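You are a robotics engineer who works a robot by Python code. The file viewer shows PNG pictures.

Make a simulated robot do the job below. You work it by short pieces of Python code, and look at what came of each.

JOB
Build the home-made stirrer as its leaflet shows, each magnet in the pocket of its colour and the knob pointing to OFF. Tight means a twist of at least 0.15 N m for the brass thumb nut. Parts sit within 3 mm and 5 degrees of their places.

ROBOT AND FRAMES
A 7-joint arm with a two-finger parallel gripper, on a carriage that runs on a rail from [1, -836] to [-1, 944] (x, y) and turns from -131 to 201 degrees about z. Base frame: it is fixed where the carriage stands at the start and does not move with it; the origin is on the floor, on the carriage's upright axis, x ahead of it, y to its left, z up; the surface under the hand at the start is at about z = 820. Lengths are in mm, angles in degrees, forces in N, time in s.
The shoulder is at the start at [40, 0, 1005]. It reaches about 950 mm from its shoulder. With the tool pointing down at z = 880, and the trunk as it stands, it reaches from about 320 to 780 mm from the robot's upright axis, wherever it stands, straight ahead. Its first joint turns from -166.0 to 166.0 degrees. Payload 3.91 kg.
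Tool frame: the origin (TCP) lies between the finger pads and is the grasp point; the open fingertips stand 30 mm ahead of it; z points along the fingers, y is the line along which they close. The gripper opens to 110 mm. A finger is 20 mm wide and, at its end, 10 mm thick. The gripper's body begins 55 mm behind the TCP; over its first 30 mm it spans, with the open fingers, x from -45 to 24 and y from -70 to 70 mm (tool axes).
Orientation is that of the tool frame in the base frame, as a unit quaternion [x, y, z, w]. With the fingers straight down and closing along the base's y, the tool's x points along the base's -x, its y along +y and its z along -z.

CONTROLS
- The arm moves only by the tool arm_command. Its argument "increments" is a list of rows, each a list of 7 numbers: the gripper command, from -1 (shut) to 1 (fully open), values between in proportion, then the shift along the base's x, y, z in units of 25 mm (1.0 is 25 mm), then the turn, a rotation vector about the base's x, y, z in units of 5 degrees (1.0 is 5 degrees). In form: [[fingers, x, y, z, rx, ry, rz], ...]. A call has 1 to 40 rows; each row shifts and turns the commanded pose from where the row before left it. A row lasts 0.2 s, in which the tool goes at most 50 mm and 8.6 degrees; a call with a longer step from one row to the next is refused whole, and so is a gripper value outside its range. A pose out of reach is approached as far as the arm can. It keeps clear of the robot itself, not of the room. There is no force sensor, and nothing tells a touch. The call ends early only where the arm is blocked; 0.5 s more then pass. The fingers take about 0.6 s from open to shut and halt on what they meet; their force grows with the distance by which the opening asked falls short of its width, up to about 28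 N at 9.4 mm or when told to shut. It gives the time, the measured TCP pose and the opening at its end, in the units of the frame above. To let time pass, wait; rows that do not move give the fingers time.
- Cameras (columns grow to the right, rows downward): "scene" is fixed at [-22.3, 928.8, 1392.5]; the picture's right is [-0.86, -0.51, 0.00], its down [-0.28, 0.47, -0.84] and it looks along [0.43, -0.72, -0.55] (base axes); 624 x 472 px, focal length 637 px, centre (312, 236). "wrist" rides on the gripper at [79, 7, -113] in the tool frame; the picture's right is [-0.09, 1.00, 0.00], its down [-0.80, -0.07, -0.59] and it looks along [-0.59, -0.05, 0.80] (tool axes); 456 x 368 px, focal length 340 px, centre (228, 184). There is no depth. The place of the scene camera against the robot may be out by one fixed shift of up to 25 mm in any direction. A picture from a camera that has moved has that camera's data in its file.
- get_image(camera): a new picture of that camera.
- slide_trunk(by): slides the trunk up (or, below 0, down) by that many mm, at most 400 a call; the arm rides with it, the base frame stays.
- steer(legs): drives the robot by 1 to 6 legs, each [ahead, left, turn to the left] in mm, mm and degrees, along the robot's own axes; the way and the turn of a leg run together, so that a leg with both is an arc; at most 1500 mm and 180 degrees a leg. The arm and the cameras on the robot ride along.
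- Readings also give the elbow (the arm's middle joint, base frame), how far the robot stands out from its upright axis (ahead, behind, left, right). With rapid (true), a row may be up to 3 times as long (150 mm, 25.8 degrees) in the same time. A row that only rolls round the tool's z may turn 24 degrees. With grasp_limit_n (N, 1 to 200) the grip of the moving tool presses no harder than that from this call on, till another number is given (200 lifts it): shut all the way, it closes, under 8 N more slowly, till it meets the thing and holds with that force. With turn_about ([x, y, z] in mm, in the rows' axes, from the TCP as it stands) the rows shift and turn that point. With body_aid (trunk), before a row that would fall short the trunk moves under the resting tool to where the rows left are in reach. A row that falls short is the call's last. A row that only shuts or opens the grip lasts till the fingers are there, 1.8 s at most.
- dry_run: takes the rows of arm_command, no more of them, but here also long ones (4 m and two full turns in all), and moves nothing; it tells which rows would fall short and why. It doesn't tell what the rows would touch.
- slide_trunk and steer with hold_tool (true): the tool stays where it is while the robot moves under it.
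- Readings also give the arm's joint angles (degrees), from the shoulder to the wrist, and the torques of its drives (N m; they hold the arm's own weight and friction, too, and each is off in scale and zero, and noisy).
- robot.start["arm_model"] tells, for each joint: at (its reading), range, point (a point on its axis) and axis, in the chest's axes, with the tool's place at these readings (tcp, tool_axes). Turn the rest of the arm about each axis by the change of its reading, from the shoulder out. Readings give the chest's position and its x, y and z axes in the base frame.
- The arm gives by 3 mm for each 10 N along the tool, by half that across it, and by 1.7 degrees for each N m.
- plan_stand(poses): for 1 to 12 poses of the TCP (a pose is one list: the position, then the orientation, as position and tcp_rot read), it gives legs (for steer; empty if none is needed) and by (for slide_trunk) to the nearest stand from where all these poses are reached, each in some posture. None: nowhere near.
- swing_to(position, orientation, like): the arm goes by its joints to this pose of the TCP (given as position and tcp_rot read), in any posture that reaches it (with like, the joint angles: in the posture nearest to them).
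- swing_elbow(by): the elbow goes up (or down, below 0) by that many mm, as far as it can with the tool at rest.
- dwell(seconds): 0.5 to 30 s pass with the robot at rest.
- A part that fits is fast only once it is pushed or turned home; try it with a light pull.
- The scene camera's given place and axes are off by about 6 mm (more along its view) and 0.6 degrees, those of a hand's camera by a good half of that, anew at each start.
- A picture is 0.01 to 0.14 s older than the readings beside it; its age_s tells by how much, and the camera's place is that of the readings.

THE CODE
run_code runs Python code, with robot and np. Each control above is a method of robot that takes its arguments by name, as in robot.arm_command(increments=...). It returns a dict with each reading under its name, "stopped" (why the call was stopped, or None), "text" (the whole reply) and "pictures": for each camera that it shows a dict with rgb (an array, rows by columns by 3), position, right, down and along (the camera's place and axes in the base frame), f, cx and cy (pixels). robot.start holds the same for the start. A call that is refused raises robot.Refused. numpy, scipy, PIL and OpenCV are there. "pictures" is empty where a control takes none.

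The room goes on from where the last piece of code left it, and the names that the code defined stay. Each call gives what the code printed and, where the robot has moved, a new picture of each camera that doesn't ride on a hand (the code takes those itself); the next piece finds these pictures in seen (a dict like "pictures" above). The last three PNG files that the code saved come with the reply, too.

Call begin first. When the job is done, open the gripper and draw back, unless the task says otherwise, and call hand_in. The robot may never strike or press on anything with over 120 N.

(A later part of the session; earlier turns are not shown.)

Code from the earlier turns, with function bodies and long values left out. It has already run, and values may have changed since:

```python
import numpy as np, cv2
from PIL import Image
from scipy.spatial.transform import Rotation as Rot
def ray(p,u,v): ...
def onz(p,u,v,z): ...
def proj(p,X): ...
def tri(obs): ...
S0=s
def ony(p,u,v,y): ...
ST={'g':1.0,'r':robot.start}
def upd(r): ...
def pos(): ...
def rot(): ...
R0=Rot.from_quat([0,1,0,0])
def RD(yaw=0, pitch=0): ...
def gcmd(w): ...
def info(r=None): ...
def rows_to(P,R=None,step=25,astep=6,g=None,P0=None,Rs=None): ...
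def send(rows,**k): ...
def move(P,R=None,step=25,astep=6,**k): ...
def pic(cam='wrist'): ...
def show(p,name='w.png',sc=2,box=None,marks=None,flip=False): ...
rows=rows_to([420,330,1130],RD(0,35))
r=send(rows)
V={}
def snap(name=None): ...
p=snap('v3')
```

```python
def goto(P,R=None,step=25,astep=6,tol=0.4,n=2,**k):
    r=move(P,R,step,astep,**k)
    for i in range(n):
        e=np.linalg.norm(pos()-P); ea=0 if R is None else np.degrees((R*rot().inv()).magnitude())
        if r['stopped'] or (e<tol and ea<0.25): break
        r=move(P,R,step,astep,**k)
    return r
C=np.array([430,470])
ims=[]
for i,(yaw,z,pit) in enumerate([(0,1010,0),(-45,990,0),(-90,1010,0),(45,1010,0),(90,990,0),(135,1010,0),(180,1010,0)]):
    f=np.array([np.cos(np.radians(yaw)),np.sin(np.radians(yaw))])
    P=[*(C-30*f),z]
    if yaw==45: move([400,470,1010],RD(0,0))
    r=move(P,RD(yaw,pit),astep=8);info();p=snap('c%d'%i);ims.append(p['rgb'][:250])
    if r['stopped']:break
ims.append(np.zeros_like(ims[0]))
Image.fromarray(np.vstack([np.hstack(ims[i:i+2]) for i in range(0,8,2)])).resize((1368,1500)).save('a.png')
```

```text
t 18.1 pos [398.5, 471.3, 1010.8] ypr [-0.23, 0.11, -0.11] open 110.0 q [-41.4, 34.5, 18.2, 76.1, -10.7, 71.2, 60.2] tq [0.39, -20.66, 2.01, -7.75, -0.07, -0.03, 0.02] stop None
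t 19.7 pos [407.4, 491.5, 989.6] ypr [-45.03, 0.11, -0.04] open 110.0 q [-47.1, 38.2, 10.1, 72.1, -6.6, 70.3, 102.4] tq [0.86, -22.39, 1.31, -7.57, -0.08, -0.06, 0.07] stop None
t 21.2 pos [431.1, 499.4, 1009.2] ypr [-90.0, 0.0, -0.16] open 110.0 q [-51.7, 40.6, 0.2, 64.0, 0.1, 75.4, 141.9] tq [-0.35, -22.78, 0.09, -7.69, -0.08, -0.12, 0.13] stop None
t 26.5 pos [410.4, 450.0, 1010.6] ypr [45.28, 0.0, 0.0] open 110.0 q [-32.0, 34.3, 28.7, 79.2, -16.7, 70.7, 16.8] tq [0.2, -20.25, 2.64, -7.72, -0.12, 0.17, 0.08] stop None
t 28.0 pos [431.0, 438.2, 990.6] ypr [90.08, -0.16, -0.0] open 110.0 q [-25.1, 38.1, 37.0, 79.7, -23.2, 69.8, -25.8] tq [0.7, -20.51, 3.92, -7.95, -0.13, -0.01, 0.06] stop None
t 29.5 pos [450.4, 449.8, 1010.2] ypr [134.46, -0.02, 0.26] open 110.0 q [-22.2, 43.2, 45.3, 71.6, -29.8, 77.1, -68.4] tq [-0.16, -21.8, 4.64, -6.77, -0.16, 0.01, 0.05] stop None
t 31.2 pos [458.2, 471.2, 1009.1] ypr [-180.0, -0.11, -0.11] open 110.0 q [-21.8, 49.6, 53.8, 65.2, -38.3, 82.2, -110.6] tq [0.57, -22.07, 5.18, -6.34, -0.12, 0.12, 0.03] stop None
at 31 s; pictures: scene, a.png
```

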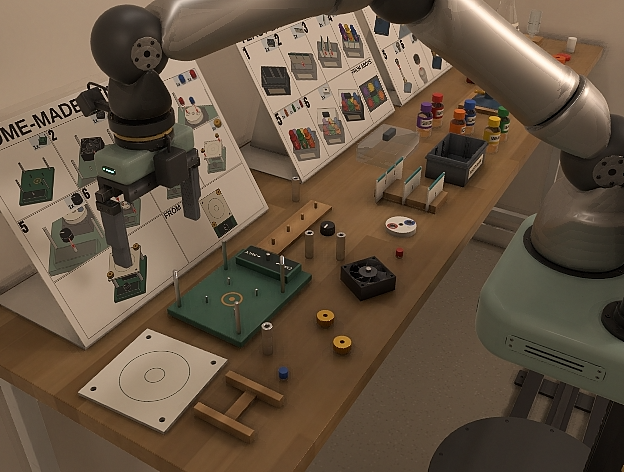

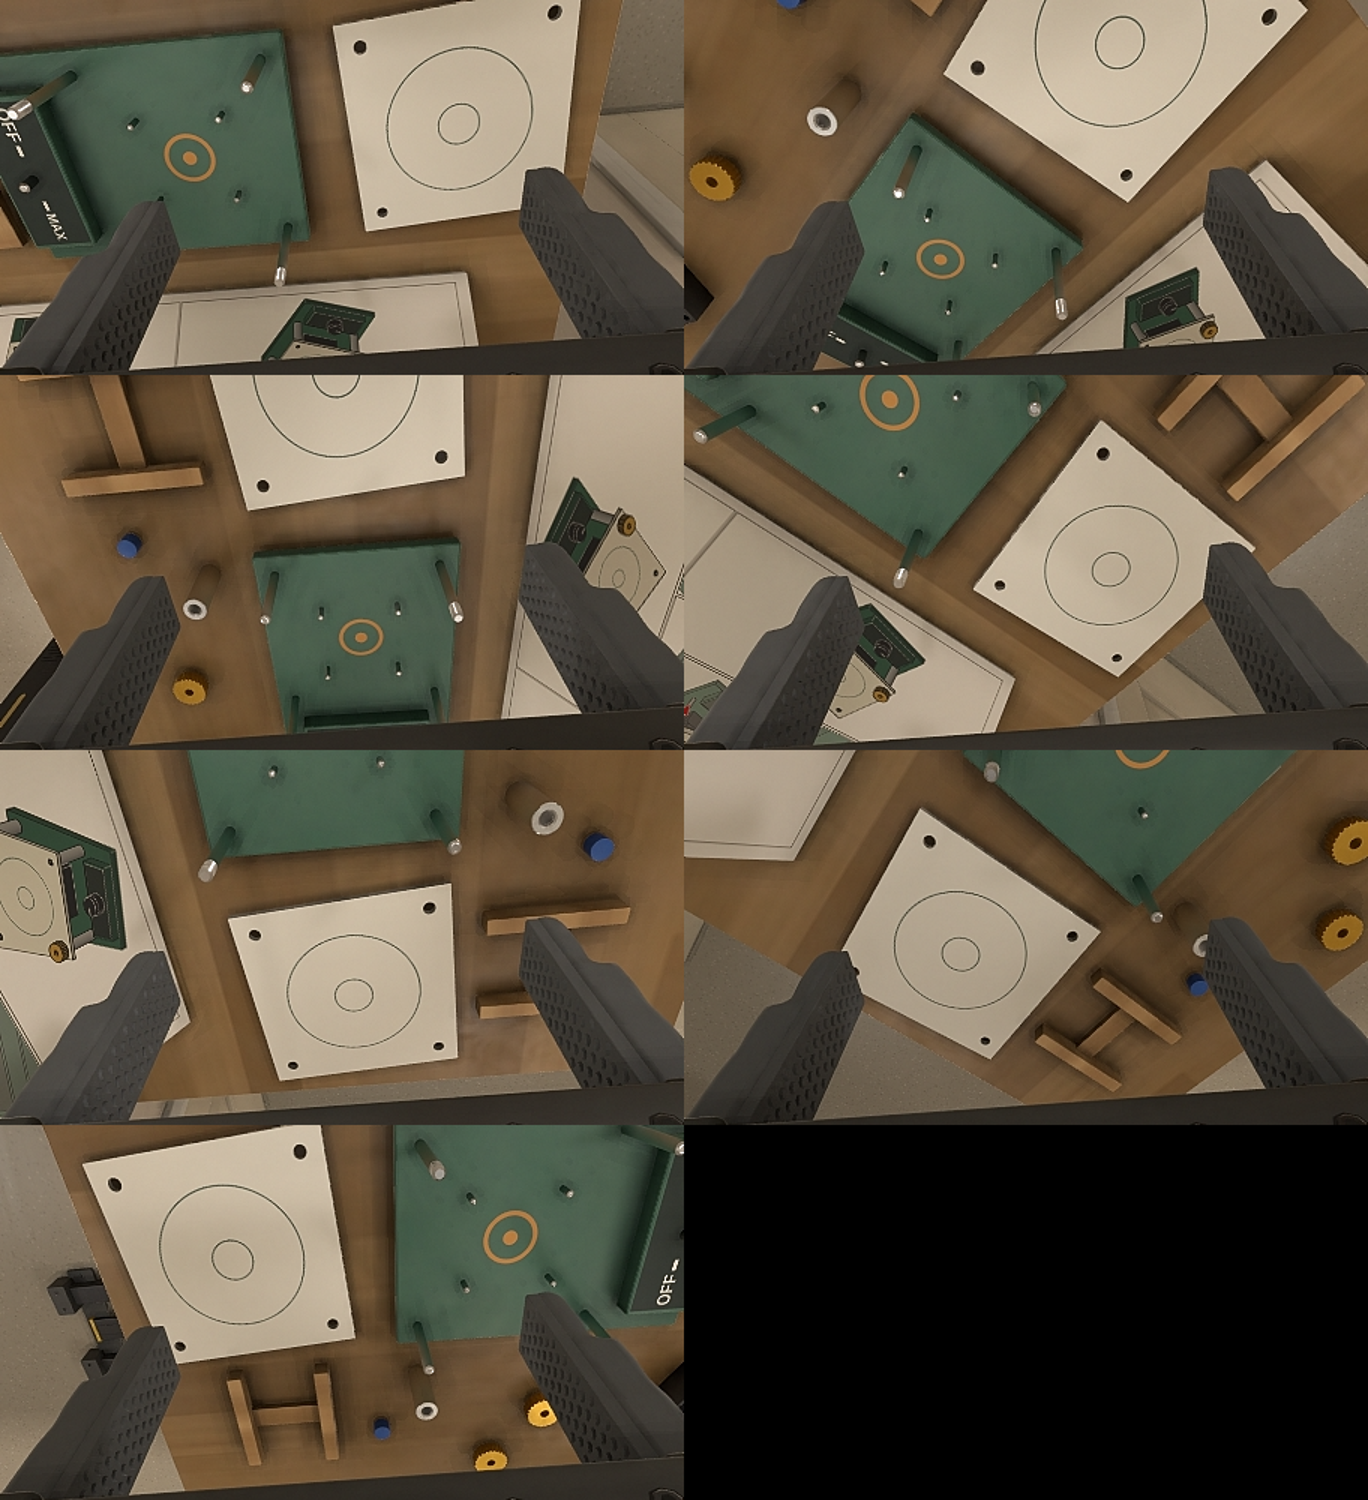

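```python
def camR(p): return np.stack([p['right'],p['down'],p['along']],1).astype(float)
np.set_printoptions(precision=2,suppress=True)
TC=[];RC=[]
for k,p in V.items():
    t=p['R'].inv().apply(np.array(p['position'])-p['tcp']); Rc=p['R'].inv()*Rot.from_matrix(camR(p))
    TC.append(t);RC.append(Rc.as_quat()); print(k,t,Rc.as_rotvec(degrees=True),p['f'])
TCn=np.mean(TC,0);RCn=Rot.from_quat(RC).mean()
def blob(p,uv,kind,rad=9):
    im=p['rgb'].astype(float);H,W=im.shape[:2]
    u,v=uv
    for it in range(3):
        x0,y0=int(round(u))-rad,int(round(v))-rad
        if x0<0 or y0<0 or x0+2*rad>W or y0+2*rad>240: return None
        w=im[y0:y0+2*rad,x0:x0+2*rad]
        s=-w.mean(2) if kind=='dark' else (w[...,0]-w[...,1] if kind=='orange' else w.mean(2))
        lo,hi=np.percentile(s,30),np.percentile(s,98)
        if hi-lo<25: return None
        m=(s>(lo+hi)/2).astype(np.uint8)
        n,lab,st,ce=cv2.connectedComponentsWithStats(m)
        c=[(np.hypot(ce[i][0]+x0+.5-u,ce[i][1]+y0+.5-v),i) for i in range(1,n) if st[i][4]>6 and st[i][0]>0 and st[i][1]>0 and st[i][0]+st[i][2]<2*rad and st[i][1]+st[i][3]<2*rad]
        if not c: return None
        i=min(c)[1]
        mm=cv2.dilate((lab==i).astype(np.uint8),np.ones((3,3),np.uint8))
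        wt=np.clip((s-lo-0.25*(hi-lo))/(0.5*(hi-lo)),0,1)*mm
        yy,xx=np.mgrid[:2*rad,:2*rad]
        u,v=(wt*xx).sum()/wt.sum()+x0+.5,(wt*yy).sum()/wt.sum()+y0+.5
    return np.array([u,v])
p=V['v2']
F={'h1':onz(p,487/3,290/3,823),'h2':onz(p,867/3,225/3,823),'h3':onz(p,901/3,581/3,823),'h4':onz(p,565/3,628/3,823),'dot':onz(V['v1'],702/3,462/3,830)}
print(F)
OB=[]
for k,p in V.items():
    for n,X in F.items():
        uv=proj(p,X); b=blob(p,uv,'orange' if n=='dot' else 'dark',rad=11)
        if b is not None: OB.append((k,n,b)); print(k,n,b,b-uv)
```

```text
v1 [  77.15    7.18 -114.18] [-27.52 -29.97  91.66] 339.8
v2 [  77.31    6.25 -114.34] [-27.7  -30.01  91.6 ] 339.8
v3 [  78.38    8.09 -114.43] [-27.5  -30.12  91.62] 339.8
c0 [  78.06    7.56 -113.36] [-27.51 -30.08  91.45] 339.8
c1 [  78.21    9.14 -113.06] [-27.74 -30.23  91.53] 339.8
c2 [  78.3     7.68 -114.72] [-27.5  -30.06  91.54] 339.8
c3 [  79.38    6.12 -114.4 ] [-27.51 -30.12  91.67] 339.8
c4 [  76.87    6.81 -112.42] [-27.55 -30.06  91.68] 339.8
c5 [  79.43    5.48 -112.9 ] [-27.61 -30.17  91.46] 339.8
c6 [  78.67    6.67 -115.07] [-27.64 -30.    91.4 ] 339.8
{'h1': array([387.24, 482.82, 823.  ]), 'h2': array([378.96, 587.21, 823.  ]), 'h3': array([483.51, 595.39, 823.  ]), 'h4': array([491.5 , 490.97, 823.  ]), 'dot': array([436.55, 376.67, 830.  ])}
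v1 h1 [361.5   79.88] [ 1.36 -3.23]
v1 h4 [363.32 197.39] [ 0.59 -2.43]
v1 dot [233.87 154.28] [-0.12  0.32]
v2 h1 [162.38  96.58] [ 0.09 -0.09]
v2 h2 [289.18  75.27] [0.2  0.25]
v2 h3 [300.43 193.76] [0.09 0.06]
v2 h4 [188.25 209.6 ] [-0.06  0.25]
v2 dot [ 48.07 168.61] [-2.15  3.2 ]
c0 h1 [240.04  31.56] [-0.38 -1.66]
c0 h4 [254.94 141.7 ] [-0.72 -0.72]
c0 dot [126.7  105.52] [-2.03  2.02]
c1 h1 [195.73  45.44] [-2.68 -1.11]
c1 h3 [390.19  11.32] [-2.49 -0.67]
c1 h4 [295.   116.84] [-2.21 -0.46]
c1 dot [171.01 173.06] [-1.76  2.78]
c2 h1 [175.38  74.11] [-4.81  1.44]
c2 h4 [294.18  54.77] [-4.86  2.25]
c2 dot [240.83 175.04] [-2.57  3.26]
c3 h1 [279.43  52.7 ] [ 3.66 -0.76]
c3 h3 [288.63 188.68] [ 2.14 -0.1 ]
c3 h4 [210.57 140.23] [ 2.19 -0.3 ]
c3 dot [137.23  16.29] [0.16 0.32]
c4 h1 [286.24 105.45] [3.68 4.08]
c4 h2 [292.49 197.52] [2.6  2.89]
c4 h3 [195.37 210.4 ] [2.99 2.97]
c4 h4 [169.94 123.52] [3.96 3.71]
c5 h1 [258.88 124.33] [1.3  4.41]
c5 h2 [200.88 194.02] [1.06 3.39]
c5 h4 [163.73  61.1 ] [2.3  4.95]
at 31 s; pictures: none, as the robot has not moved
```

```python
from scipy.optimize import least_squares
def campose(p,src):
    if src=='pic': return np.array(p['position'],float),Rot.from_matrix(camR(p))
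    return p['tcp']+p['R'].apply(TCn),p['R']*RCn
names=list(F)
def res(x,src,fitf=False):
    out=[]
    for k,n,b in OB:
        o,R=campose(V[k],src); o=o+R.apply(x[:3]); R=R*Rot.from_rotvec(x[3:6],degrees=True)
        i=names.index(n);d=R.inv().apply(x[7+3*i:10+3*i]-o)
        f=339.8+(x[6] if fitf else 0)
        out+=list(np.array([228,184])+f*d[:2]/d[2]-b)
    return np.array(out+[x[6]*0.01])
for src in ['pic','tcp']:
  for ff in [False,True]:
    x0=np.r_[np.zeros(7),np.concatenate([F[n] for n in names])]
    s_=least_squares(res,x0,args=(src,ff));print(src,ff,np.sqrt(np.mean(s_.fun**2)),s_.x[:7]);print(s_.x[7:].reshape(-1,3))
    if not ff: print(s_.fun[:-1].reshape(-1,2).T)
```

```text
pic False 0.39644611699734833 [-2.23 -4.63  1.08 -0.35  0.3   0.76 -0.  ]
[[384.02 484.13 822.54]
 [377.41 587.38 824.35]
 [480.62 594.67 824.37]
 [488.05 490.78 822.77]
 [433.78 376.62 831.26]]
[[ 0.48  0.36  0.32  0.38  0.18  0.36  0.27 -0.08  0.73  0.4  -0.12 -0.52
  -0.11 -0.54 -0.64  0.02  0.24  0.28 -0.58 -0.08 -0.36 -0.56 -0.04 -0.25
   0.05 -0.57  0.12  0.23  0.06]
 [ 0.41  0.1   0.14 -0.29  0.17 -0.27 -0.2  -0.25 -0.43 -0.39 -0.52  0.13
   0.24  0.18 -0.12  0.36  0.05 -0.22  0.61  0.22  0.33  0.61 -1.07 -0.55
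  -0.11 -0.84  0.28  0.59  0.67]]
pic True 0.39217417596325355 [-2.25 -4.64  3.98 -0.35  0.3   0.76 -3.41]
[[384.03 484.11 822.47]
 [377.42 587.34 824.44]
 [480.51 594.5  824.63]
 [488.06 490.79 822.69]
 [433.74 376.66 831.31]]
tcp False 0.620249221051801 [ 1.79 -0.28  0.18  0.47 -0.38  0.49 -0.  ]
[[382.87 484.19 822.46]
 [376.04 588.49 821.63]
 [480.01 595.42 822.77]
 [487.49 490.87 821.89]
 [432.63 377.16 833.05]]
[[-0.03  0.06  0.46  0.23 -0.12  0.11 -0.12  0.34  0.6   0.81  1.01  1.03
   0.23  0.74  0.91 -0.57 -0.49 -0.27 -1.5  -0.49 -1.28 -0.99  0.11 -0.03
   0.78  0.51 -0.96 -0.35 -0.85]
 [ 0.14  0.52 -0.16 -0.21 -0.05  0.17 -0.01 -0.57 -1.11 -0.88 -0.69  0.46
   0.04  0.45  0.56  0.9   0.27  1.18 -0.71  0.02 -0.62 -0.32  0.03 -0.36
  -0.19 -0.69  0.82  0.41  0.8 ]]
tcp True 0.613392337073042 [ 1.87 -0.24 -4.64  0.46 -0.39  0.48  5.6 ]
[[382.84 484.23 822.6 ]
 [376.04 588.54 821.54]
 [480.18 595.65 822.42]
 [487.46 490.86 822.08]
 [432.69 377.1  832.99]]
at 31 s; pictures: none, as the robot has not moved
```

```python
move([430,470,1010],RD(90,0),astep=8)
r=move([400,470,960],RD(0,0),astep=8);info()
L=[]
for i in range(10):
    r=send([[1,0,2/25,0,0,0,0]]);p=snap('s%d'%i)
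    b=[blob(p,proj(p,F[n]),'orange' if n=='dot' else 'dark',rad=13) for n in ['h4','dot']]
    print(r['time'],pos(),p['position'],np.round((rot()*R0.inv()).as_rotvec(degrees=True),2),np.round((Rot.from_matrix(camR(p))*RCn.inv()*R0.inv()).as_rotvec(degrees=True),2),b,r['joint angles'],r['chest position'],r['robot x, y, heading'])
print(robot.get_image(camera='wrist').keys())
```

```text
t 36.8 pos [400.1, 470.4, 960.1] ypr [-0.11, 0.34, 0.23] open 110.0 q [-40.4, 36.9, 18.6, 80.7, -12.0, 64.3, 60.9] tq [0.16, -20.96, 2.79, -6.94, -0.06, -0.04, 0.02] stop None
37.2 [398.7 470.8 958.9] [ 323.5  478.4 1073.8] [0.23 0.34 0.  ] [0.1  0.11 0.06] [array([258.5 , 168.63]), array([110.28, 130.29])] [-40.6, 37.0, 18.6, 80.5, -12.0, 64.3, 60.9] [-0.1, -0.2, 1005.8] [-0.3, 0.0, 0.0]
37.7 [398.8 474.1 960. ] [ 322.   481.  1073.8] [0.23 0.34 0.  ] [ 0.11  0.11 -0.03] [array([255.61, 169.2 ]), array([107.04, 130.71])] [-40.8, 37.3, 18.6, 80.0, -12.1, 64.6, 61.0] [-0.2, -0.2, 1005.8] [-0.3, 0.0, 0.0]
38.3 [399.9 475.8 959.6] [ 322.2  483.1 1074.9] [0.23 0.34 0.  ] [0.13 0.19 0.15] [array([252.96, 168.49]), array([104.2, 130.2])] [-41.0, 37.6, 18.6, 79.4, -12.1, 64.8, 61.0] [-0.1, -0.2, 1005.8] [-0.3, 0.0, 0.0]
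38.9 [399.  477.7 958.4] [ 321.7  485.3 1074.4] [0.23 0.34 0.  ] [0.22 0.07 0.12] [array([251.81, 169.32]), array([102.89, 130.82])] [-41.1, 37.7, 18.6, 79.3, -12.1, 64.9, 61.2] [-0.1, -0.2, 1005.8] [-0.3, 0.0, 0.0]
39.4 [399.  479.  958.7] [ 322.4  487.5 1074.2] [0.23 0.23 0.23] [0.09 0.11 0.12] [array([249.16, 169.14]), array([100.06, 130.75])] [-41.3, 38.0, 18.5, 78.7, -12.2, 65.2, 61.2] [-0.1, -0.2, 1005.8] [-0.3, 0.0, 0.0]
39.9 [399.3 483.  959.4] [ 322.1  488.3 1073.9] [0.23 0.23 0.23] [0.19 0.11 0.25] [array([246.27, 169.52]), array([ 96.9 , 131.02])] [-41.5, 38.3, 18.5, 78.3, -12.2, 65.3, 61.4] [-0.1, -0.1, 1005.8] [-0.3, 0.0, 0.0]
40.4 [399.9 483.3 959.9] [ 323.6  490.7 1075. ] [0.23 0.23 0.23] [0.18 0.06 0.  ] [array([244.57, 169.03]), array([ 95.01, 130.77])] [-41.6, 38.5, 18.5, 77.9, -12.2, 65.5, 61.4] [-0.1, -0.1, 1005.8] [-0.3, 0.0, 0.0]
40.9 [400.1 485.4 960.9] [ 322.   492.4 1073.8] [0.23 0.23 0.23] [0.14 0.14 0.17] [array([241.98, 169.65]), array([ 92.19, 131.39])] [-41.9, 38.7, 18.5, 77.4, -12.3, 65.7, 61.5] [-0.1, -0.1, 1005.8] [-0.3, 0.0, 0.0]
41.4 [399.2 489.  960.6] [ 321.3  494.5 1074.8] [0.23 0.23 0.23] [0.1  0.19 0.06] [array([239.63, 170.21]), array([ 89.56, 132.11])] [-42.1, 39.0, 18.5, 77.0, -12.3, 65.9, 61.6] [-0.1, -0.1, 1005.8] [-0.3, 0.0, 0.0]
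41.8 [399.7 490.2 959.5] [ 322.5  495.3 1073. ] [0.23 0.23 0.23] [0.14 0.21 0.07] [array([238.07, 170.09]), array([ 87.69, 131.97])] [-42.2, 39.2, 18.4, 76.6, -12.3, 66.1, 61.7] [-0.1, -0.1, 1005.8] [-0.3, 0.0, 0.0]
dict_keys(['stopped', 'text', 'taken', 'pictures'])
at 42 s; pictures: scene
```

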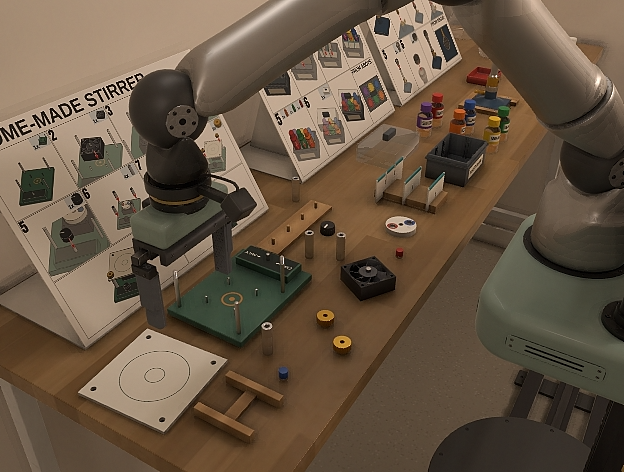

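```python
AM=robot.start['arm_model']
def fk(q,chest=None,heading=0,dq=None):
    P=np.array(AM['tcp'],float);R=Rot.from_matrix(np.array(AM['tool_axes']).T)
    for i in range(6,-1,-1):
        a=np.array(AM['axis'][i],float);a/=np.linalg.norm(a);c=np.array(AM['point'][i])
        Ri=Rot.from_rotvec(a*(q[i]-AM['at'][i]+(0 if dq is None else dq[i])),degrees=True)
        P=c+Ri.apply(P-c);R=Ri*R
    Rh=Rot.from_euler('z',heading,degrees=True)
    return Rh.apply(P)+(0 if chest is None else np.array(chest)),Rh*R
CMD={'P':np.array([399.4,489.5,959.6]),'R':Rot.from_rotvec([0.18,0.2,0.1],degrees=True)*R0}
LOG=[]
def upd(r):
    if 'position' in r:
        ST['r']=r; LOG.append(dict(r={k:v for k,v in r.items() if k not in('pictures',)},P=CMD['P'].copy(),R=CMD['R']))
    return r
def rows_to(P,R=None,step=25,astep=6,g=None,P0=None,Rs=None):
    P0=CMD['P'] if P0 is None else np.array(P0,float); Rs=CMD['R'] if Rs is None else Rs
    g=ST['g'] if g is None else g
    d=np.array(P,float)-P0
    rv=np.zeros(3) if R is None else (R*Rs.inv()).as_rotvec(degrees=True)
    n=int(max(1,np.ceil(np.linalg.norm(d)/step),np.ceil(np.linalg.norm(rv)/astep)))
    return [[g,*(d/n/25).tolist(),*(rv/n/5).tolist()] for _ in range(n)]
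def resync():
    CMD['P']=pos();CMD['R']=rot()
def send(rows,**k):
    r=None
    for i in range(0,len(rows),40):
        ch=rows[i:i+40]
        r=robot.arm_command(increments=ch,**k)
        for w in ch:
            CMD['P']=CMD['P']+25*np.array(w[1:4]);CMD['R']=Rot.from_rotvec(5*np.array(w[4:7]),degrees=True)*CMD['R']
        ST['g']=ch[-1][0]
        upd(r)
        if r['stopped']: print('STOPPED',r['stopped'], r['text']); resync(); break
    return r
def fkr(r): return fk(r['joint angles'],r['chest position'],r['robot x, y, heading'][2])
def snap(name=None):
    r=robot.get_image(camera='wrist'); p=dict(r['pictures']['wrist']); p['tcp']=pos(); p['R']=rot(); p['r']=ST['r']; p['cP']=CMD['P'].copy();p['cR']=CMD['R'];p['open']=ST['r']['opening']
    if name: V[name]=p
    return p
def cmp():
    r=ST['r'];Pf,Rf=fkr(r)
    print('cmd',CMD['P'],'read-cmd',pos()-CMD['P'],'fk-cmd',Pf-CMD['P'],'rot read',(rot()*CMD['R'].inv()).as_rotvec(degrees=True),'rot fk',(Rf*CMD['R'].inv()).as_rotvec(degrees=True))
cmp()
ims=[]
PC=np.array([432.,540.])
seq=[(0,430,540,900,0),(0,400,540,865,0),(0,440,500,930,-15),(0,400,560,930,15),(45,420,530,880,0),(90,432,530,880,0),(90,432,560,930,-15),(135,440,535,880,0),(180,440,545,880,0),(180,420,540,930,-15),(90,432,540,930,10),(0,430,540,930,0),(-45,420,560,890,0),(-90,432,570,920,0)]
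for i,(yaw,x,y,z,pit) in enumerate(seq):
    move([CMD['P'][0],CMD['P'][1],max(CMD['P'][2],935)])
    move([x,y,max(z,935)],RD(yaw,pit),astep=8)
    z=max(z,925) if y<525 or yaw not in (90,) else z
    r=move([x,y,z]);cmp();p=snap('d%d'%i);ims.append(p['rgb'][:250])
    if r['stopped']:break
while len(ims)%3: ims.append(np.zeros_like(ims[0]))
Image.fromarray(np.vstack([np.hstack(ims[i:i+3]) for i in range(0,len(ims),3)])).save('a.png')
```

```text
cmd [399.4 489.5 959.6] read-cmd [ 0.3  0.7 -0.1] fk-cmd [ 0.15 -0.54  1.33] rot read [0.05 0.03 0.13] rot fk [ 0.02  0.01 -0.11]
cmd [430. 540. 925.] read-cmd [ 0.2 -0.7  1.1] fk-cmd [-1.33 -0.03  1.85] rot read [0.23 0.23 0.11] rot fk [0.24 0.19 0.07]
cmd [400. 540. 925.] read-cmd [-0.4  1.6  1.3] fk-cmd [-0.45  0.2   2.35] rot read [0. 0. 0.] rot fk [-0.   -0.05  0.01]
cmd [440. 500. 930.] read-cmd [-0.8 -0.3  0.3] fk-cmd [-0.11  0.01  0.84] rot read [ 0.13 -0.3   0.1 ] rot fk [ 0.07 -0.18 -0.  ]
cmd [400. 560. 930.] read-cmd [-0.5  0.5  0.1] fk-cmd [-0.21  0.77  1.6 ] rot read [ 0.01 -0.06 -0.11] rot fk [ 0.01 -0.1  -0.1 ]
cmd [420. 530. 925.] read-cmd [-2.  -1.2  0.6] fk-cmd [-0.62 -0.1   1.32] rot read [ 0.    0.   -0.23] rot fk [ 0.02  0.08 -0.23]
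cmd [432. 530. 880.] read-cmd [0.2 1.1 1.1] fk-cmd [-0.28  0.06  0.41] rot read [-0.16  0.16 -0.16] rot fk [-0.1   0.16 -0.12]
cmd [432. 560. 930.] read-cmd [ 0.4  0.4 -0.1] fk-cmd [-0.03 -0.46  0.96] rot read [-0.03 -0.1  -0.15] rot fk [ 0.   -0.08 -0.28]
cmd [440. 535. 925.] read-cmd [0.  0.7 1.4] fk-cmd [-0.58  0.23  1.61] rot read [-0.04 -0.11 -0.28] rot fk [-0.06 -0.18 -0.06]
cmd [440. 545. 925.] read-cmd [-1.6  0.7  0.9] fk-cmd [-1.26  0.14  1.17] rot read [-0.   -0.11 -0.11] rot fk [-0.11 -0.09 -0.1 ]
cmd [420. 540. 930.] read-cmd [-0.5 -0.5  0.1] fk-cmd [-0.33  0.4   1.54] rot read [ 0.13  0.18 -0.1 ] rot fk [ 0.19  0.1  -0.1 ]
cmd [432. 540. 930.] read-cmd [-1.8  0.4  0.4] fk-cmd [-0.69 -0.32  1.3 ] rot read [-0.34 -0.09  0.07] rot fk [-0.29 -0.14  0.11]
cmd [430. 540. 930.] read-cmd [-0.5 -0.6  0.6] fk-cmd [-1.73  0.2   1.32] rot read [-0.    0.11 -0.  ] rot fk [-0.06  0.2  -0.  ]
cmd [420. 560. 925.] read-cmd [-0.4  0.6  0. ] fk-cmd [-1.79  0.55  1.3 ] rot read [ 0.09  0.21 -0.03] rot fk [ 0.06  0.28 -0.12]
cmd [432. 570. 925.] read-cmd [-1.5  1.3  0.2] fk-cmd [-1.73  0.2   0.64] rot read [-0.08  0.08  0.  ] rot fk [-0.22  0.16 -0.09]
at 79 s; pictures: scene, a.png
```

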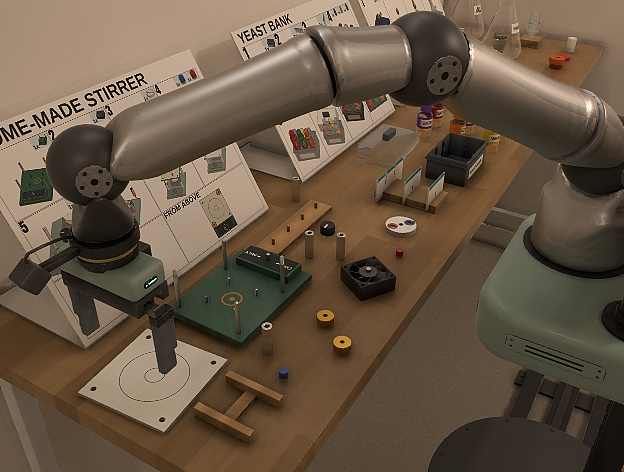

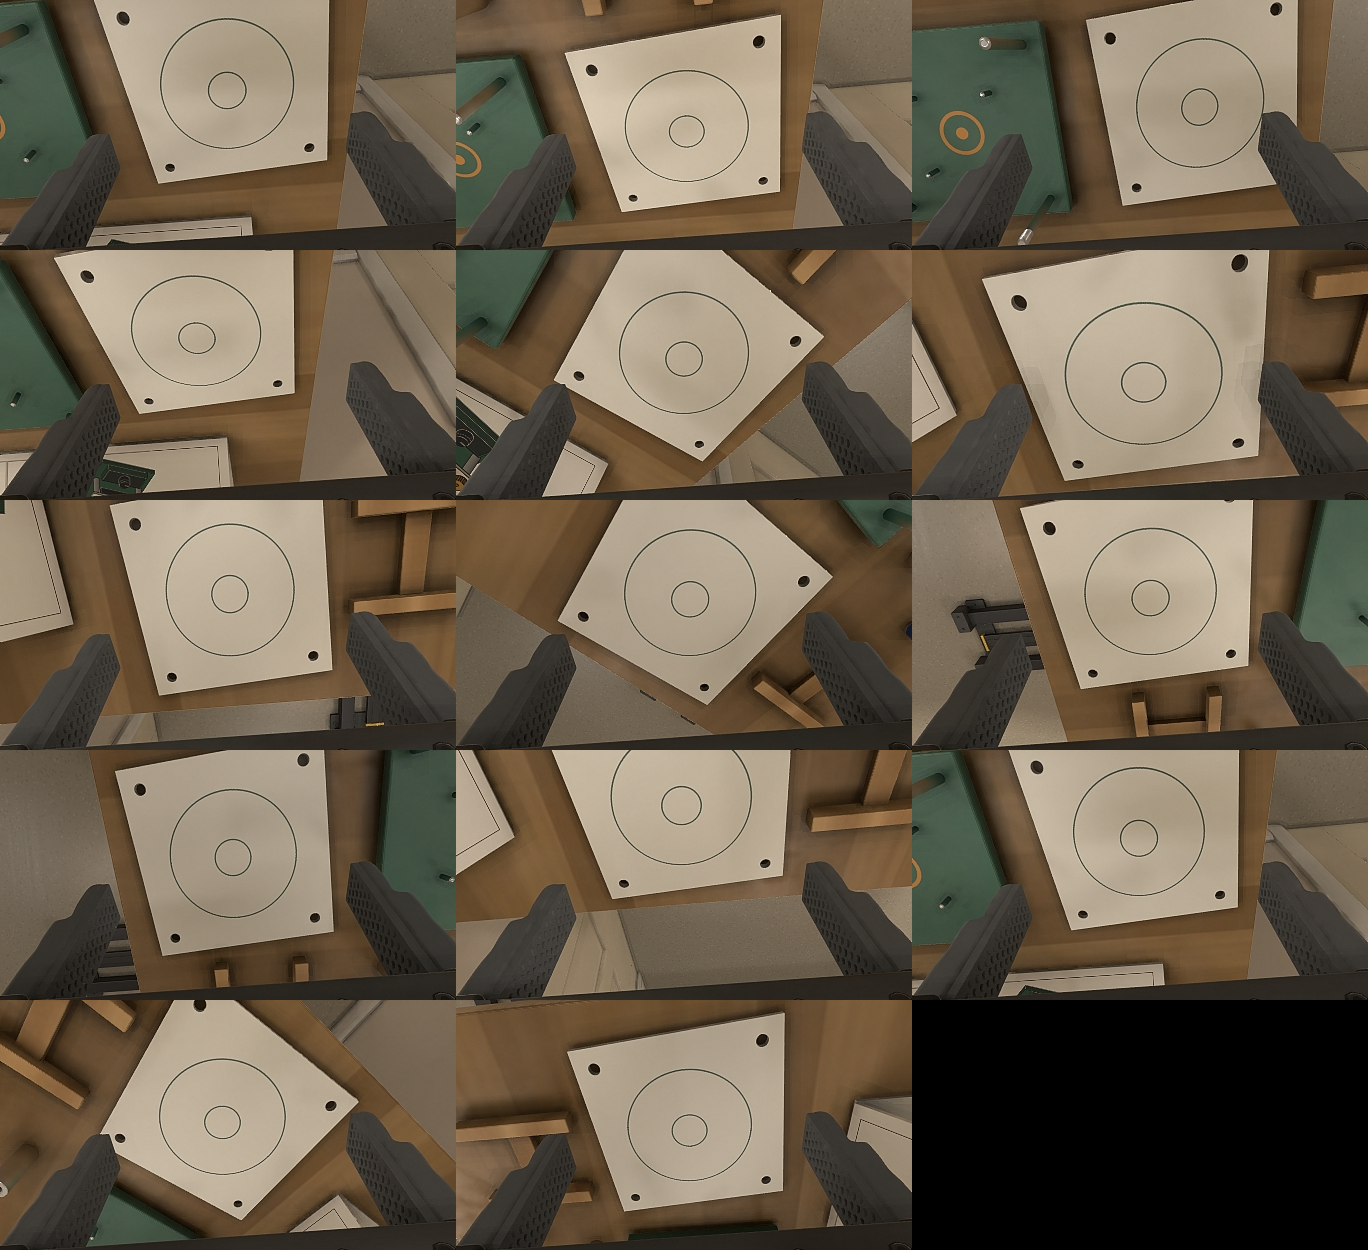

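```python
print(np.array([l['r']['chest position']+l['r']['robot x, y, heading']+l['r']['trunk travel left (down, up)'] for l in LOG])[::3])
F={'h1':np.array([383.5,484,823]),'h2':np.array([376.5,588,823]),'h3':np.array([480.5,595,823]),'h4':np.array([487.7,490.8,823]),'dot':np.array([433.2,377,832])}
OB=[]
for k,p in V.items():
    if k[0]=='s': continue
    for n,X in F.items():
        uv=proj(p,X); b=blob(p,uv,'orange' if n=='dot' else 'dark',rad=14)
        if b is not None and np.linalg.norm(b-uv)<8 and not (k=='d12' and n=='h1'): OB.append((k,n,b))
print(len(OB))
Q_old={'v1':[-28.9, 31.5, 19.5, 87.7, 0.8, 72.7, 46.4],'v2':[-44.8, 52.2, 18.4, 50.5, -2.0, 87.0, 57.7],'v3':[-11.4, 14.3, 16.4, 113.5, 3.3, 65.9, 26.2],
'c0':[-41.4, 34.5, 18.2, 76.1, -10.7, 71.2, 60.2],'c1':[-47.1, 38.2, 10.1, 72.1, -6.6, 70.3, 102.4],'c2':[-51.7, 40.6, 0.2, 64.0, 0.1, 75.4, 141.9],'c3':[-32.0, 34.3, 28.7, 79.2, -16.7, 70.7, 16.8],'c4':[-25.1, 38.1, 37.0, 79.7, -23.2, 69.8, -25.8],'c5':[-22.2, 43.2, 45.3, 71.6, -29.8, 77.1, -68.4],'c6':[-21.8, 49.6, 53.8, 65.2, -38.3, 82.2, -110.6]}
ks=sorted({o[0] for o in OB})
def qof(k): return Q_old[k] if k in Q_old else V[k]['r']['joint angles']
FKs={k:fk(qof(k),[0,0,1005]) for k in ks}
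def parts(x):
    o={'im':[],'tcp':[],'cam':[],'fk':[],'rcam':[],'rfk':[],'cmd':[],'rcmd':[],'rtcp':[]}
    tc=TCn+x[:3];Rc=RCn*Rot.from_rotvec(x[3:6],degrees=True)
    X=x[6:21].reshape(5,3);ofk=x[21:24];ocmd=x[24:27]
    for j,k in enumerate(ks):
        p=V[k];y=x[27+6*j:33+6*j];P=FKs[k][0]+y[:3];R=Rot.from_rotvec(y[3:],degrees=True)*FKs[k][1]
        co=P+R.apply(tc);cR=(R*Rc).as_matrix()
        for kk,n,b in OB:
            if kk==k:
                d=(X[names.index(n)]-co)@cR;o['im'].append(np.array([228,184])+339.8*d[:2]/d[2]-b)
        o['tcp'].append(p['tcp']-P);o['cam'].append(p['position']-P-R.apply(TCn));o['fk'].append(-y[:3]-ofk);o['rfk'].append(-y[3:])
        o['rcam'].append((Rot.from_matrix(camR(p))*(R*RCn).inv()).as_rotvec(degrees=True))
        o['rtcp'].append((p['R']*R.inv()).as_rotvec(degrees=True))
        if 'cP' in p: o['cmd'].append(p['cP']-P-ocmd);o['rcmd'].append((p['cR']*R.inv()).as_rotvec(degrees=True))
    return {k:np.array(v) for k,v in o.items()}
SG={'im':0.12,'tcp':.7,'cam':.65,'fk':.35,'rcam':.07,'rfk':.06,'cmd':.6,'rcmd':.2,'rtcp':.08}
def res2(x):
    o=parts(x);return np.concatenate([o[k].ravel()/SG[k] for k in SG]+[x[:3]/4,x[3:6]/0.5])
x0=np.r_[np.zeros(6),np.concatenate([F[n] for n in names]),np.zeros(6+6*len(ks))]
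sol=least_squares(res2,x0,max_nfev=8)
x=sol.x;print(x[:6],x[6:21].reshape(5,3),x[21:27])
print('sd',np.sqrt(np.diag(np.linalg.inv(sol.jac.T@sol.jac)))[:27])
for k,v in parts(x).items(): print(k,v.mean(0),v.std(0))
X=x[6:21].reshape(5,3);print([np.linalg.norm(X[i]-X[(i+1)%4]) for i in range(4)])
```

```text
[[  -0.1   -0.2 1005.8   -0.3    0.     0.  -450.   140. ]
 [  -0.1   -0.2 1005.8   -0.3    0.     0.  -450.   140. ]
 [  -0.1   -0.2 1005.8   -0.3    0.     0.  -450.   140. ]
 [  -0.2   -0.2 1005.8   -0.3    0.     0.  -450.   140. ]
 [  -0.1   -0.2 1005.8   -0.3    0.     0.  -450.   140. ]
 [  -0.1   -0.2 1005.8   -0.3    0.     0.  -450.   140. ]
 [  -0.1   -0.2 1006.4   -0.3    0.     0.  -450.   140. ]
 [  -0.1   -0.2 1006.4   -0.3    0.     0.  -450.   140. ]
 [  -0.1   -0.2 1006.4   -0.3    0.     0.  -450.   140. ]
 [  -0.2   -0.2 1006.4   -0.3    0.     0.  -450.   140. ]
 [  -0.1   -0.2 1005.7   -0.3    0.     0.  -450.   140. ]
 [  -0.1   -0.2 1006.1   -0.3    0.     0.  -450.   140. ]
 [  -0.2   -0.3 1006.1   -0.3    0.     0.  -450.   140. ]
 [  -0.1   -0.2 1006.1   -0.3    0.     0.  -450.   140. ]]
71
[ 1.75 -1.4   1.55  0.    0.16  0.42] [[383.51 483.71 824.05]
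 [376.27 587.61 823.99]
 [480.19 594.79 824.06]
 [487.42 490.81 823.96]
 [433.58 376.95 833.59]] [-0.65 -0.1  -0.16 -0.02 -0.38 -0.42]
sd [0.21 0.22 0.52 0.04 0.05 0.07 0.13 0.13 0.5  0.16 0.16 0.5  0.17 0.16
 0.5  0.14 0.14 0.5  0.22 0.2  0.53 0.12 0.12 0.12 0.19 0.19 0.19]
im [ 0. -0.] [0.05 0.05]
tcp [-0.62 -0.11  0.12] [0.74 0.65 0.51]
cam [ 0.53  0.1  -0.11] [0.68 0.6  0.43]
fk [-0. -0.  0.] [0.27 0.27 0.34]
rcam [ 0.01 -0.01  0.03] [0.05 0.04 0.04]
rfk [-0.01  0.01 -0.03] [0.03 0.04 0.04]
cmd [0. 0. 0.] [0.45 0.33 0.26]
rcmd [ 0.01 -0.02  0.05] [0.12 0.13 0.09]
rtcp [ 0.   -0.01  0.  ] [0.06 0.05 0.07]
[np.float64(104.14835598324949), np.float64(104.16823663376202), np.float64(104.2406410725636), np.float64(104.15622323850857)]
at 79 s; pictures: none, as the robot has not moved
```

```python
TCc=TCn+x[:3];RCc=RCn*Rot.from_rotvec(x[3:6],degrees=True)
CMD['P']=CMD['P']+[0.02,0.38,0.42]
OFK=np.array([0.65+0.3,0.1,0.16])
def fkw(r):
    rx,ry,h=r['robot x, y, heading']
    zc=1005+(-450-r['trunk travel left (down, up)'][0])
    P,R=fk(r['joint angles'],[rx,ry,zc],h); return P+OFK,R
def est(p=None,usecmd=True):
    r=ST['r'] if p is None else p['r']
    Pf,Rf=fkw(r)
    Ps=[Pf,np.array(r['position'])+[0.62,0.11,-0.12]];ws=[1/.32**2,1/.7**2]
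    rv=[np.zeros(3),(Rot.from_quat(r['tcp_rot'])*Rf.inv()).as_rotvec()];wr=[1/.04**2,1/.065**2]
    if p is not None:
        Rr=Rot.from_matrix(camR(p['raw']))*RCn.inv();rv.append((Rr*Rf.inv()).as_rotvec());wr.append(1/.05**2)
    R=Rot.from_rotvec(np.average(rv,0,wr))*Rf
    if p is not None:
        Ps.append(p['raw']['position']-R.apply(TCn)-[0.53,0.1,-0.11]);ws.append(1/.65**2)
    P=np.average(Ps,0,ws)
    cP=CMD['P'] if p is None else p['cP']
    if usecmd and np.linalg.norm(P-cP)<1.2: P=np.average(Ps+[cP],0,ws+[1/.5**2])
    return P,R
def setcam(p,P,R):
    M=(R*RCc).as_matrix();p['P']=P;p['RR']=R
    p['position']=P+R.apply(TCc);p['right'],p['down'],p['along']=M[:,0],M[:,1],M[:,2]
def snap(name=None):
    raw=robot.get_image(camera='wrist')['pictures']['wrist']
    p=dict(raw);p['raw']={k:v for k,v in raw.items() if k!='rgb'};p['r']=ST['r'];p['cP']=CMD['P'].copy();p['cR']=CMD['R'];p['open']=ST['r']['opening']
    setcam(p,*est(p))
    if name: V[name]=p
    return p
for j,k in enumerate(ks):
    y=x[27+6*j:33+6*j];setcam(V[k],FKs[k][0]+y[:3],Rot.from_rotvec(y[3:],degrees=True)*FKs[k][1])
def cmp(tag=''):
    r=ST['r'];P,R=est(usecmd=False)
    print(tag,'t',r['time'],'cmd',CMD['P'],'est-cmd',P-CMD['P'],'rot',(R*CMD['R'].inv()).as_rotvec(degrees=True),'open',r['opening'],'q',r['joint angles'],r['stopped'] or '')
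def ortho(p,c,z,half=40,sc=8,marks=(),circles=(),grid=10):
    # top view: picture up = +x, picture left = +y
    n=int(2*half*sc);a=(np.arange(n)+.5)/sc-half
    Y,X=np.meshgrid(c[1]-a,c[0]-a)
    uv=proj(p,np.stack([X,Y,np.full_like(X,z)],-1)).astype(np.float32)-.5
    im=cv2.remap(p['rgb'],uv[...,0],uv[...,1],cv2.INTER_CUBIC)
    f=lambda x,y:(int(round((c[1]-y+half)*sc-.5)),int(round((c[0]-x+half)*sc-.5)))
    if grid:
        for gx in np.arange(np.ceil((c[0]-half)/grid)*grid,c[0]+half,grid):
            v=f(gx,0)[1];cv2.line(im,(0,v),(8,v),(255,255,0),1);cv2.putText(im,'%d'%gx,(10,v+4),0,.4,(255,255,0),1)
        for gy in np.arange(np.ceil((c[1]-half)/grid)*grid,c[1]+half,grid):
            u=f(0,gy)[0];cv2.line(im,(u,0),(u,8),(255,255,0),1);cv2.putText(im,'%d'%gy,(u-12,20),0,.4,(255,255,0),1)
    for m in marks: cv2.drawMarker(im,f(m[0],m[1]),(255,0,255),cv2.MARKER_CROSS,10,1)
    for m in circles: cv2.circle(im,f(m[0],m[1]),int(round(m[2]*sc)),(0,255,255),1,cv2.LINE_AA)
    return im
def save(ims,name,cols=None):
    if not isinstance(ims,list): ims=[ims]
    cols=cols or len(ims);ims=list(ims)
    while len(ims)%cols: ims.append(np.zeros_like(ims[0]))
    Image.fromarray(np.vstack([np.hstack(ims[i:i+cols]) for i in range(0,len(ims),cols)])).save(name)
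move([432,500,980]);move([400,400,980],RD(0),astep=8);cmp()
for P,yaw in [([312,76,856],0),([283,150,852],0),([294,236,860],30),([257,387,855],0)]:
    print(robot.dry_run(increments=rows_to([P[0],P[1],980],RD(yaw),step=100,astep=30)+rows_to(P,P0=[P[0],P[1],980]))['text'])
```

```text
t 83.3 cmd [400. 400. 980.] est-cmd [-0.93 -0.26 -1.18] rot [0.14 0.1  0.21] open 110.0 q [-36.7, 27.4, 15.3, 92.7, -7.8, 60.9, 54.0] 
every row is in reach
every row is in reach
every row is in reach
every row is in reach
at 83 s; pictures: scene
```

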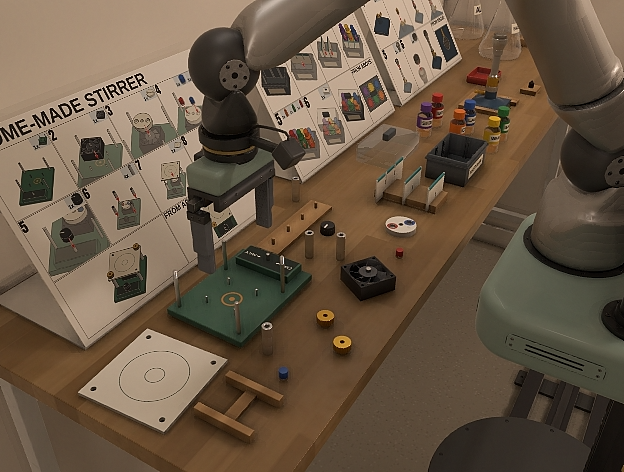

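```python
for nm,(x_,y_,z_,yaw,pit) in dict(b0=(410,377,945,0,0),b1=(433,400,945,-90,0),b2=(440,320,945,-90,0),b3=(433,345,945,90,0),b4=(433,280,945,90,0)).items():
    move([x_,y_,z_],RD(yaw,pit),astep=8);cmp(nm);snap(nm)
move([400,300,960],RD(45),astep=8)
for nm,(x_,y_,z_,yaw,pit) in dict(f0=(298,215,930,90,0),f1=(285,233,930,0,0),f2=(298,250,930,-90,0)).items():
    move([x_,y_,z_],RD(yaw,pit),astep=8);cmp(nm);snap(nm)
save([cv2.resize(V[k]['rgb'][:250],None,fx=2,fy=2,interpolation=cv2.INTER_CUBIC) for k in ['b0','b1','b2','b3','b4','f0','f1','f2']],'a.png',2)
```

```text
b0 t 84.2 cmd [410. 377. 945.] est-cmd [-1.28  0.32 -1.23] rot [0.09 0.2  0.12] open 110.0 q [-34.7, 28.5, 14.5, 97.1, -8.1, 55.5, 52.0] 
b1 t 87.1 cmd [433. 400. 945.] est-cmd [-0.65  0.24 -1.29] rot [-0.02  0.28  0.16] open 110.0 q [-49.7, 32.4, -5.9, 89.5, 3.9, 58.5, 132.5] 
b2 t 88.2 cmd [440. 320. 945.] est-cmd [-0.97  0.47 -1.06] rot [ 0.21  0.09 -0.17] open 110.0 q [-44.4, 25.8, -7.3, 100.7, 4.2, 53.7, 125.5] 
b3 t 93.2 cmd [433. 345. 945.] est-cmd [-0.97  0.44 -0.77] rot [0.09 0.06 0.21] open 110.0 q [-17.3, 30.4, 32.2, 98.3, -18.7, 56.7, -33.9] 
b4 t 94.1 cmd [433. 280. 945.] est-cmd [-0.96 -0.42 -0.2 ] rot [ 0.27 -0.07  0.05] open 110.0 q [-9.3, 24.7, 32.6, 106.9, -16.2, 52.8, -40.7] 
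f0 t 97.2 cmd [298. 215. 930.] est-cmd [-1.46  0.48 -0.86] rot [0.17 0.06 0.01] open 110.0 q [-8.0, 5.6, 33.3, 134.2, -4.4, 41.1, -45.5] 
f1 t 100.0 cmd [285. 233. 930.] est-cmd [-1.18 -0.22 -0.32] rot [-0.19  0.17  0.06] open 110.0 q [-18.5, 5.7, 26.3, 133.6, -3.8, 41.6, 47.5] 
f2 t 102.8 cmd [298. 250. 930.] est-cmd [-0.71 -0.24 -0.54] rot [-0.07  0.18 -0.22] open 110.0 q [-28.2, 8.2, 17.0, 130.1, -3.4, 42.3, 137.8]
at 103 s; pictures: scene, a.png
```

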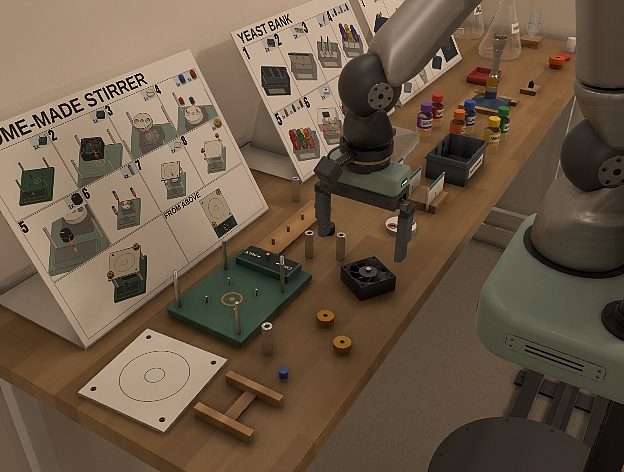

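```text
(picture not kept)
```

```python
def est(p=None,usecmd=False):
    r=ST['r'] if p is None else p['r']
    Pf,Rf=fkw(r)
    Ps=[Pf,np.array(r['position'])+[0.62,0.11,-0.12]];ws=[1/.32**2,1/.7**2]
    rv=[np.zeros(3),(Rot.from_quat(r['tcp_rot'])*Rf.inv()).as_rotvec()];wr=[1/.04**2,1/.065**2]
    if p is not None:
        Rr=Rot.from_matrix(camR(p['raw']))*RCn.inv();rv.append((Rr*Rf.inv()).as_rotvec());wr.append(1/.05**2)
    R=Rot.from_rotvec(np.average(rv,0,wr))*Rf
    if p is not None:
        Ps.append(p['raw']['position']-R.apply(TCn)-[0.53,0.1,-0.11]);ws.append(1/.65**2)
    return np.average(Ps,0,ws),R
order=['b0','b1','b2','b3','b4','f0','f1','f2']
for k in order: setcam(V[k],*est(V[k]))
def T(pts,order=order,cols=2,sc=2,h=250,kind=None,rad=7):
    obs=[]
    for u,v in pts:
        k=order[int(v//(h*sc))*cols+int(u//(456*sc))];uv=np.array([(u%(456*sc))/sc,(v%(h*sc))/sc])
        if kind:
            b=blob(V[k],uv,kind,rad)
            if b is not None: uv=b
        obs.append((V[k],*uv))
    X,e=tri(obs);print(X,np.array(e).ravel());return X
dot=T([(461,233),(1381,229),(1371,748),(473,1390)],kind='orange',rad=10)
print('pins')
pins=[T(a,kind='bright',rad=5) for a in [[(379,183),(1317,308),(346,580),(1442,689),(534,1352)],[(534,170),(1300,176),(1443,817),(536,1447)],[(534,302),(1455,165),(1310,826),(420,1454)],[(399,313),(1455,299),(514,566),(1291,699),(406,1361)]]]
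print('posts')
posts=[T(a) for a in [[(234,162),(1237,465),(238,748),(1574,655),(643,1374)],[(660,114),(1164,140),(1536,943)],[(633,449),(1594,121)],[(323,447),(1548,427),(630,703),(1158,671),(304,1374)]]]
print('shaft');shaft=T([(1396,460),(448,790),(458,1215)])
print('fanholes')
fh=[T(a,kind='dark',rad=7) for a in [[(1350,1128),(346,1755),(1394,1841)],[(1497,1201),(410,1611),(1261,1786)],[(1418,1324),(561,1686),(1322,1652)],[(1284,1268),(484,1813),(1469,1722)]]]
hub=T([(1387,1243),(450,1729),(1360,1763)])
print(np.mean(fh,0),np.mean(pins,0),np.mean(posts,0))
def ang(Q):
    Q=np.array(Q)[:,:2];c=Q.mean(0);z=(Q-c)@[1,1j];return np.degrees(np.angle(-np.sum(z**4)))/4,np.abs(z).mean()*2**.5
print(ang(fh),ang(pins),ang(posts))
red=T([(169,1697),(1358,1938)])
nut1=T([(41,649),(1769,604),(1381,1461),(785,1708)],kind='dark',rad=8)
spB=T([(1125,1162),(362,1935),(1578,1869)]);spC=T([(992,1248),(397,967)])
```

```text
[433.83 376.85 833.06] [ 0.1  0.5 -0.4 -0.1  0.   0.2  0.1 -0.4]
pins
[408.37 352.48 843.98] [ 0.3  0.5 -0.3 -0.2 -0.2  0.6 -0.3  0.4  0.1 -0.4]
[409.06 402.31 843.64] [-0.   0.6 -0.7 -0.2 -0.2 -0.1  0.1 -0.1]
[458.89 401.43 843.43] [ 0.4  1.1 -0.7 -0.2  0.  -0.2  0.2 -0.4]
[458.42 351.72 843.58] [ 0.3  0.4 -0.3  0.1 -0.6 -0.  -0.4  0.3 -0.1 -0.5]
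posts
[381.08 325.97 895.01] [ 0.5  0.5 -0.4  0.1 -0.8  0.4 -0.3  0.6 -0.5 -0.8]
[382.25 429.67 884.59] [-0.3  0.  -0.6 -0.1 -0.4  0.1]
[486.81 427.65 893.45] [-0.2  0.3 -0.3 -0.4]
[484.98 324.07 884.38] [ 0.   1.2 -0.2 -0.3 -0.6 -0.2  0.3  0.2  0.  -0.7]
shaft
[432.47 287.28 857.86] [-0.1  0.1  0.  -0.1 -0.1 -0. ]
fanholes
[300.37 195.48 844.77] [-0.1 -0.3  0.3  0.1 -0.2  0.1]
[258.  221.7 844.8] [-0.2 -0.3  0.4  0.3 -0.4  0.1]
[284.24 264.06 844.81] [-0.2 -0.3  0.2  0.3 -0.5  0. ]
[326.6  237.82 844.89] [-0.2 -0.2  0.2  0.2 -0.3  0. ]
[292.26 229.71 849.9 ] [ 0.4 -0.3  0.4  0.1  0.2  0.2]
[292.3  229.76 844.81] [433.68 376.98 843.66] [433.78 376.84 889.36]
(np.float64(-31.7685303461591), np.float64(49.8243099280697)) (np.float64(-0.806641637059814), np.float64(49.85858694959998)) (np.float64(-0.953886398490804), np.float64(103.95023590434809))
[281.59 138.16 829.98] [-0.1  0.1 -0.1 -0.1]
[302.77 338.71 833.22] [ 0.   0.6 -0.4  0.7 -0.1 -0.4  0.4 -0.2]
[359.37 192.39 864.99] [-0.2 -0.2  0.3 -0.1 -0.1  0.2]
[404.82 213.56 864.27] [0.3 0.1 0.1 0.1]
at 103 s; pictures: none, as the robot has not moved
```

```python
BC=np.array([433.75,376.9]);BY=-0.93
def B(x,y,z=0):
    c,s_=np.cos(np.radians(BY)),np.sin(np.radians(BY));return np.array([BC[0]+c*x-s_*y,BC[1]+s_*x+c*y,z])
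def grip(w,n=1,**k):
    g=-1.0 if w is None else gcmd(w)
    r=send([[g,0,0,0,0,0,0]]*n,**k);return r
def fine(P,R,n=2,tol=0.3,step=10,verbose=True):
    P=np.array(P,float)
    for i in range(n):
        Pe,Re=est();d=P-Pe;dr=R*Re.inv()
        if np.abs(d).max()<tol and np.degrees(dr.magnitude())<0.2: break
        if np.linalg.norm(d)<2.5: d=d*0.8;dr=Rot.from_rotvec(dr.as_rotvec()*0.7)
        r=move(CMD['P']+d,dr*CMD['R'],step=step)
        if r['stopped']:break
    Pe,Re=est()
    if verbose: print('at',Pe,'err',Pe-P,(Re*R.inv()).as_rotvec(degrees=True),'open',ST['r']['opening'])
def go(P,R=None,step=25,astep=8,**k):
    # relative to the estimated pose
    Pe,Re=est()
    return move(CMD['P']+np.array(P,float)-Pe,R,step,astep,**k)
def rel(d,step=25,**k): return move(CMD['P']+np.array(d,float),None,step,**k)
grip(85)
R=RD(-31.8)
go([292.3,229.8,900],R);fine([292.3,229.8,900],R)
rel([0,0,-44],step=10);fine([292.3,229.8,856],R)
p=snap('g');show(p,sc=3,box=(0,0,456,260),marks=fh+[hub])
```

```text
at [292.84 230.27 899.36] err [ 0.54  0.47 -0.64] [-0.09 -0.01 -0.03] open 85.2
at [293.13 229.26 854.93] err [ 0.83 -0.54 -1.07] [ 0.42  0.16 -0.02] open 85.2
at 109 s; pictures: scene, w.png
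```

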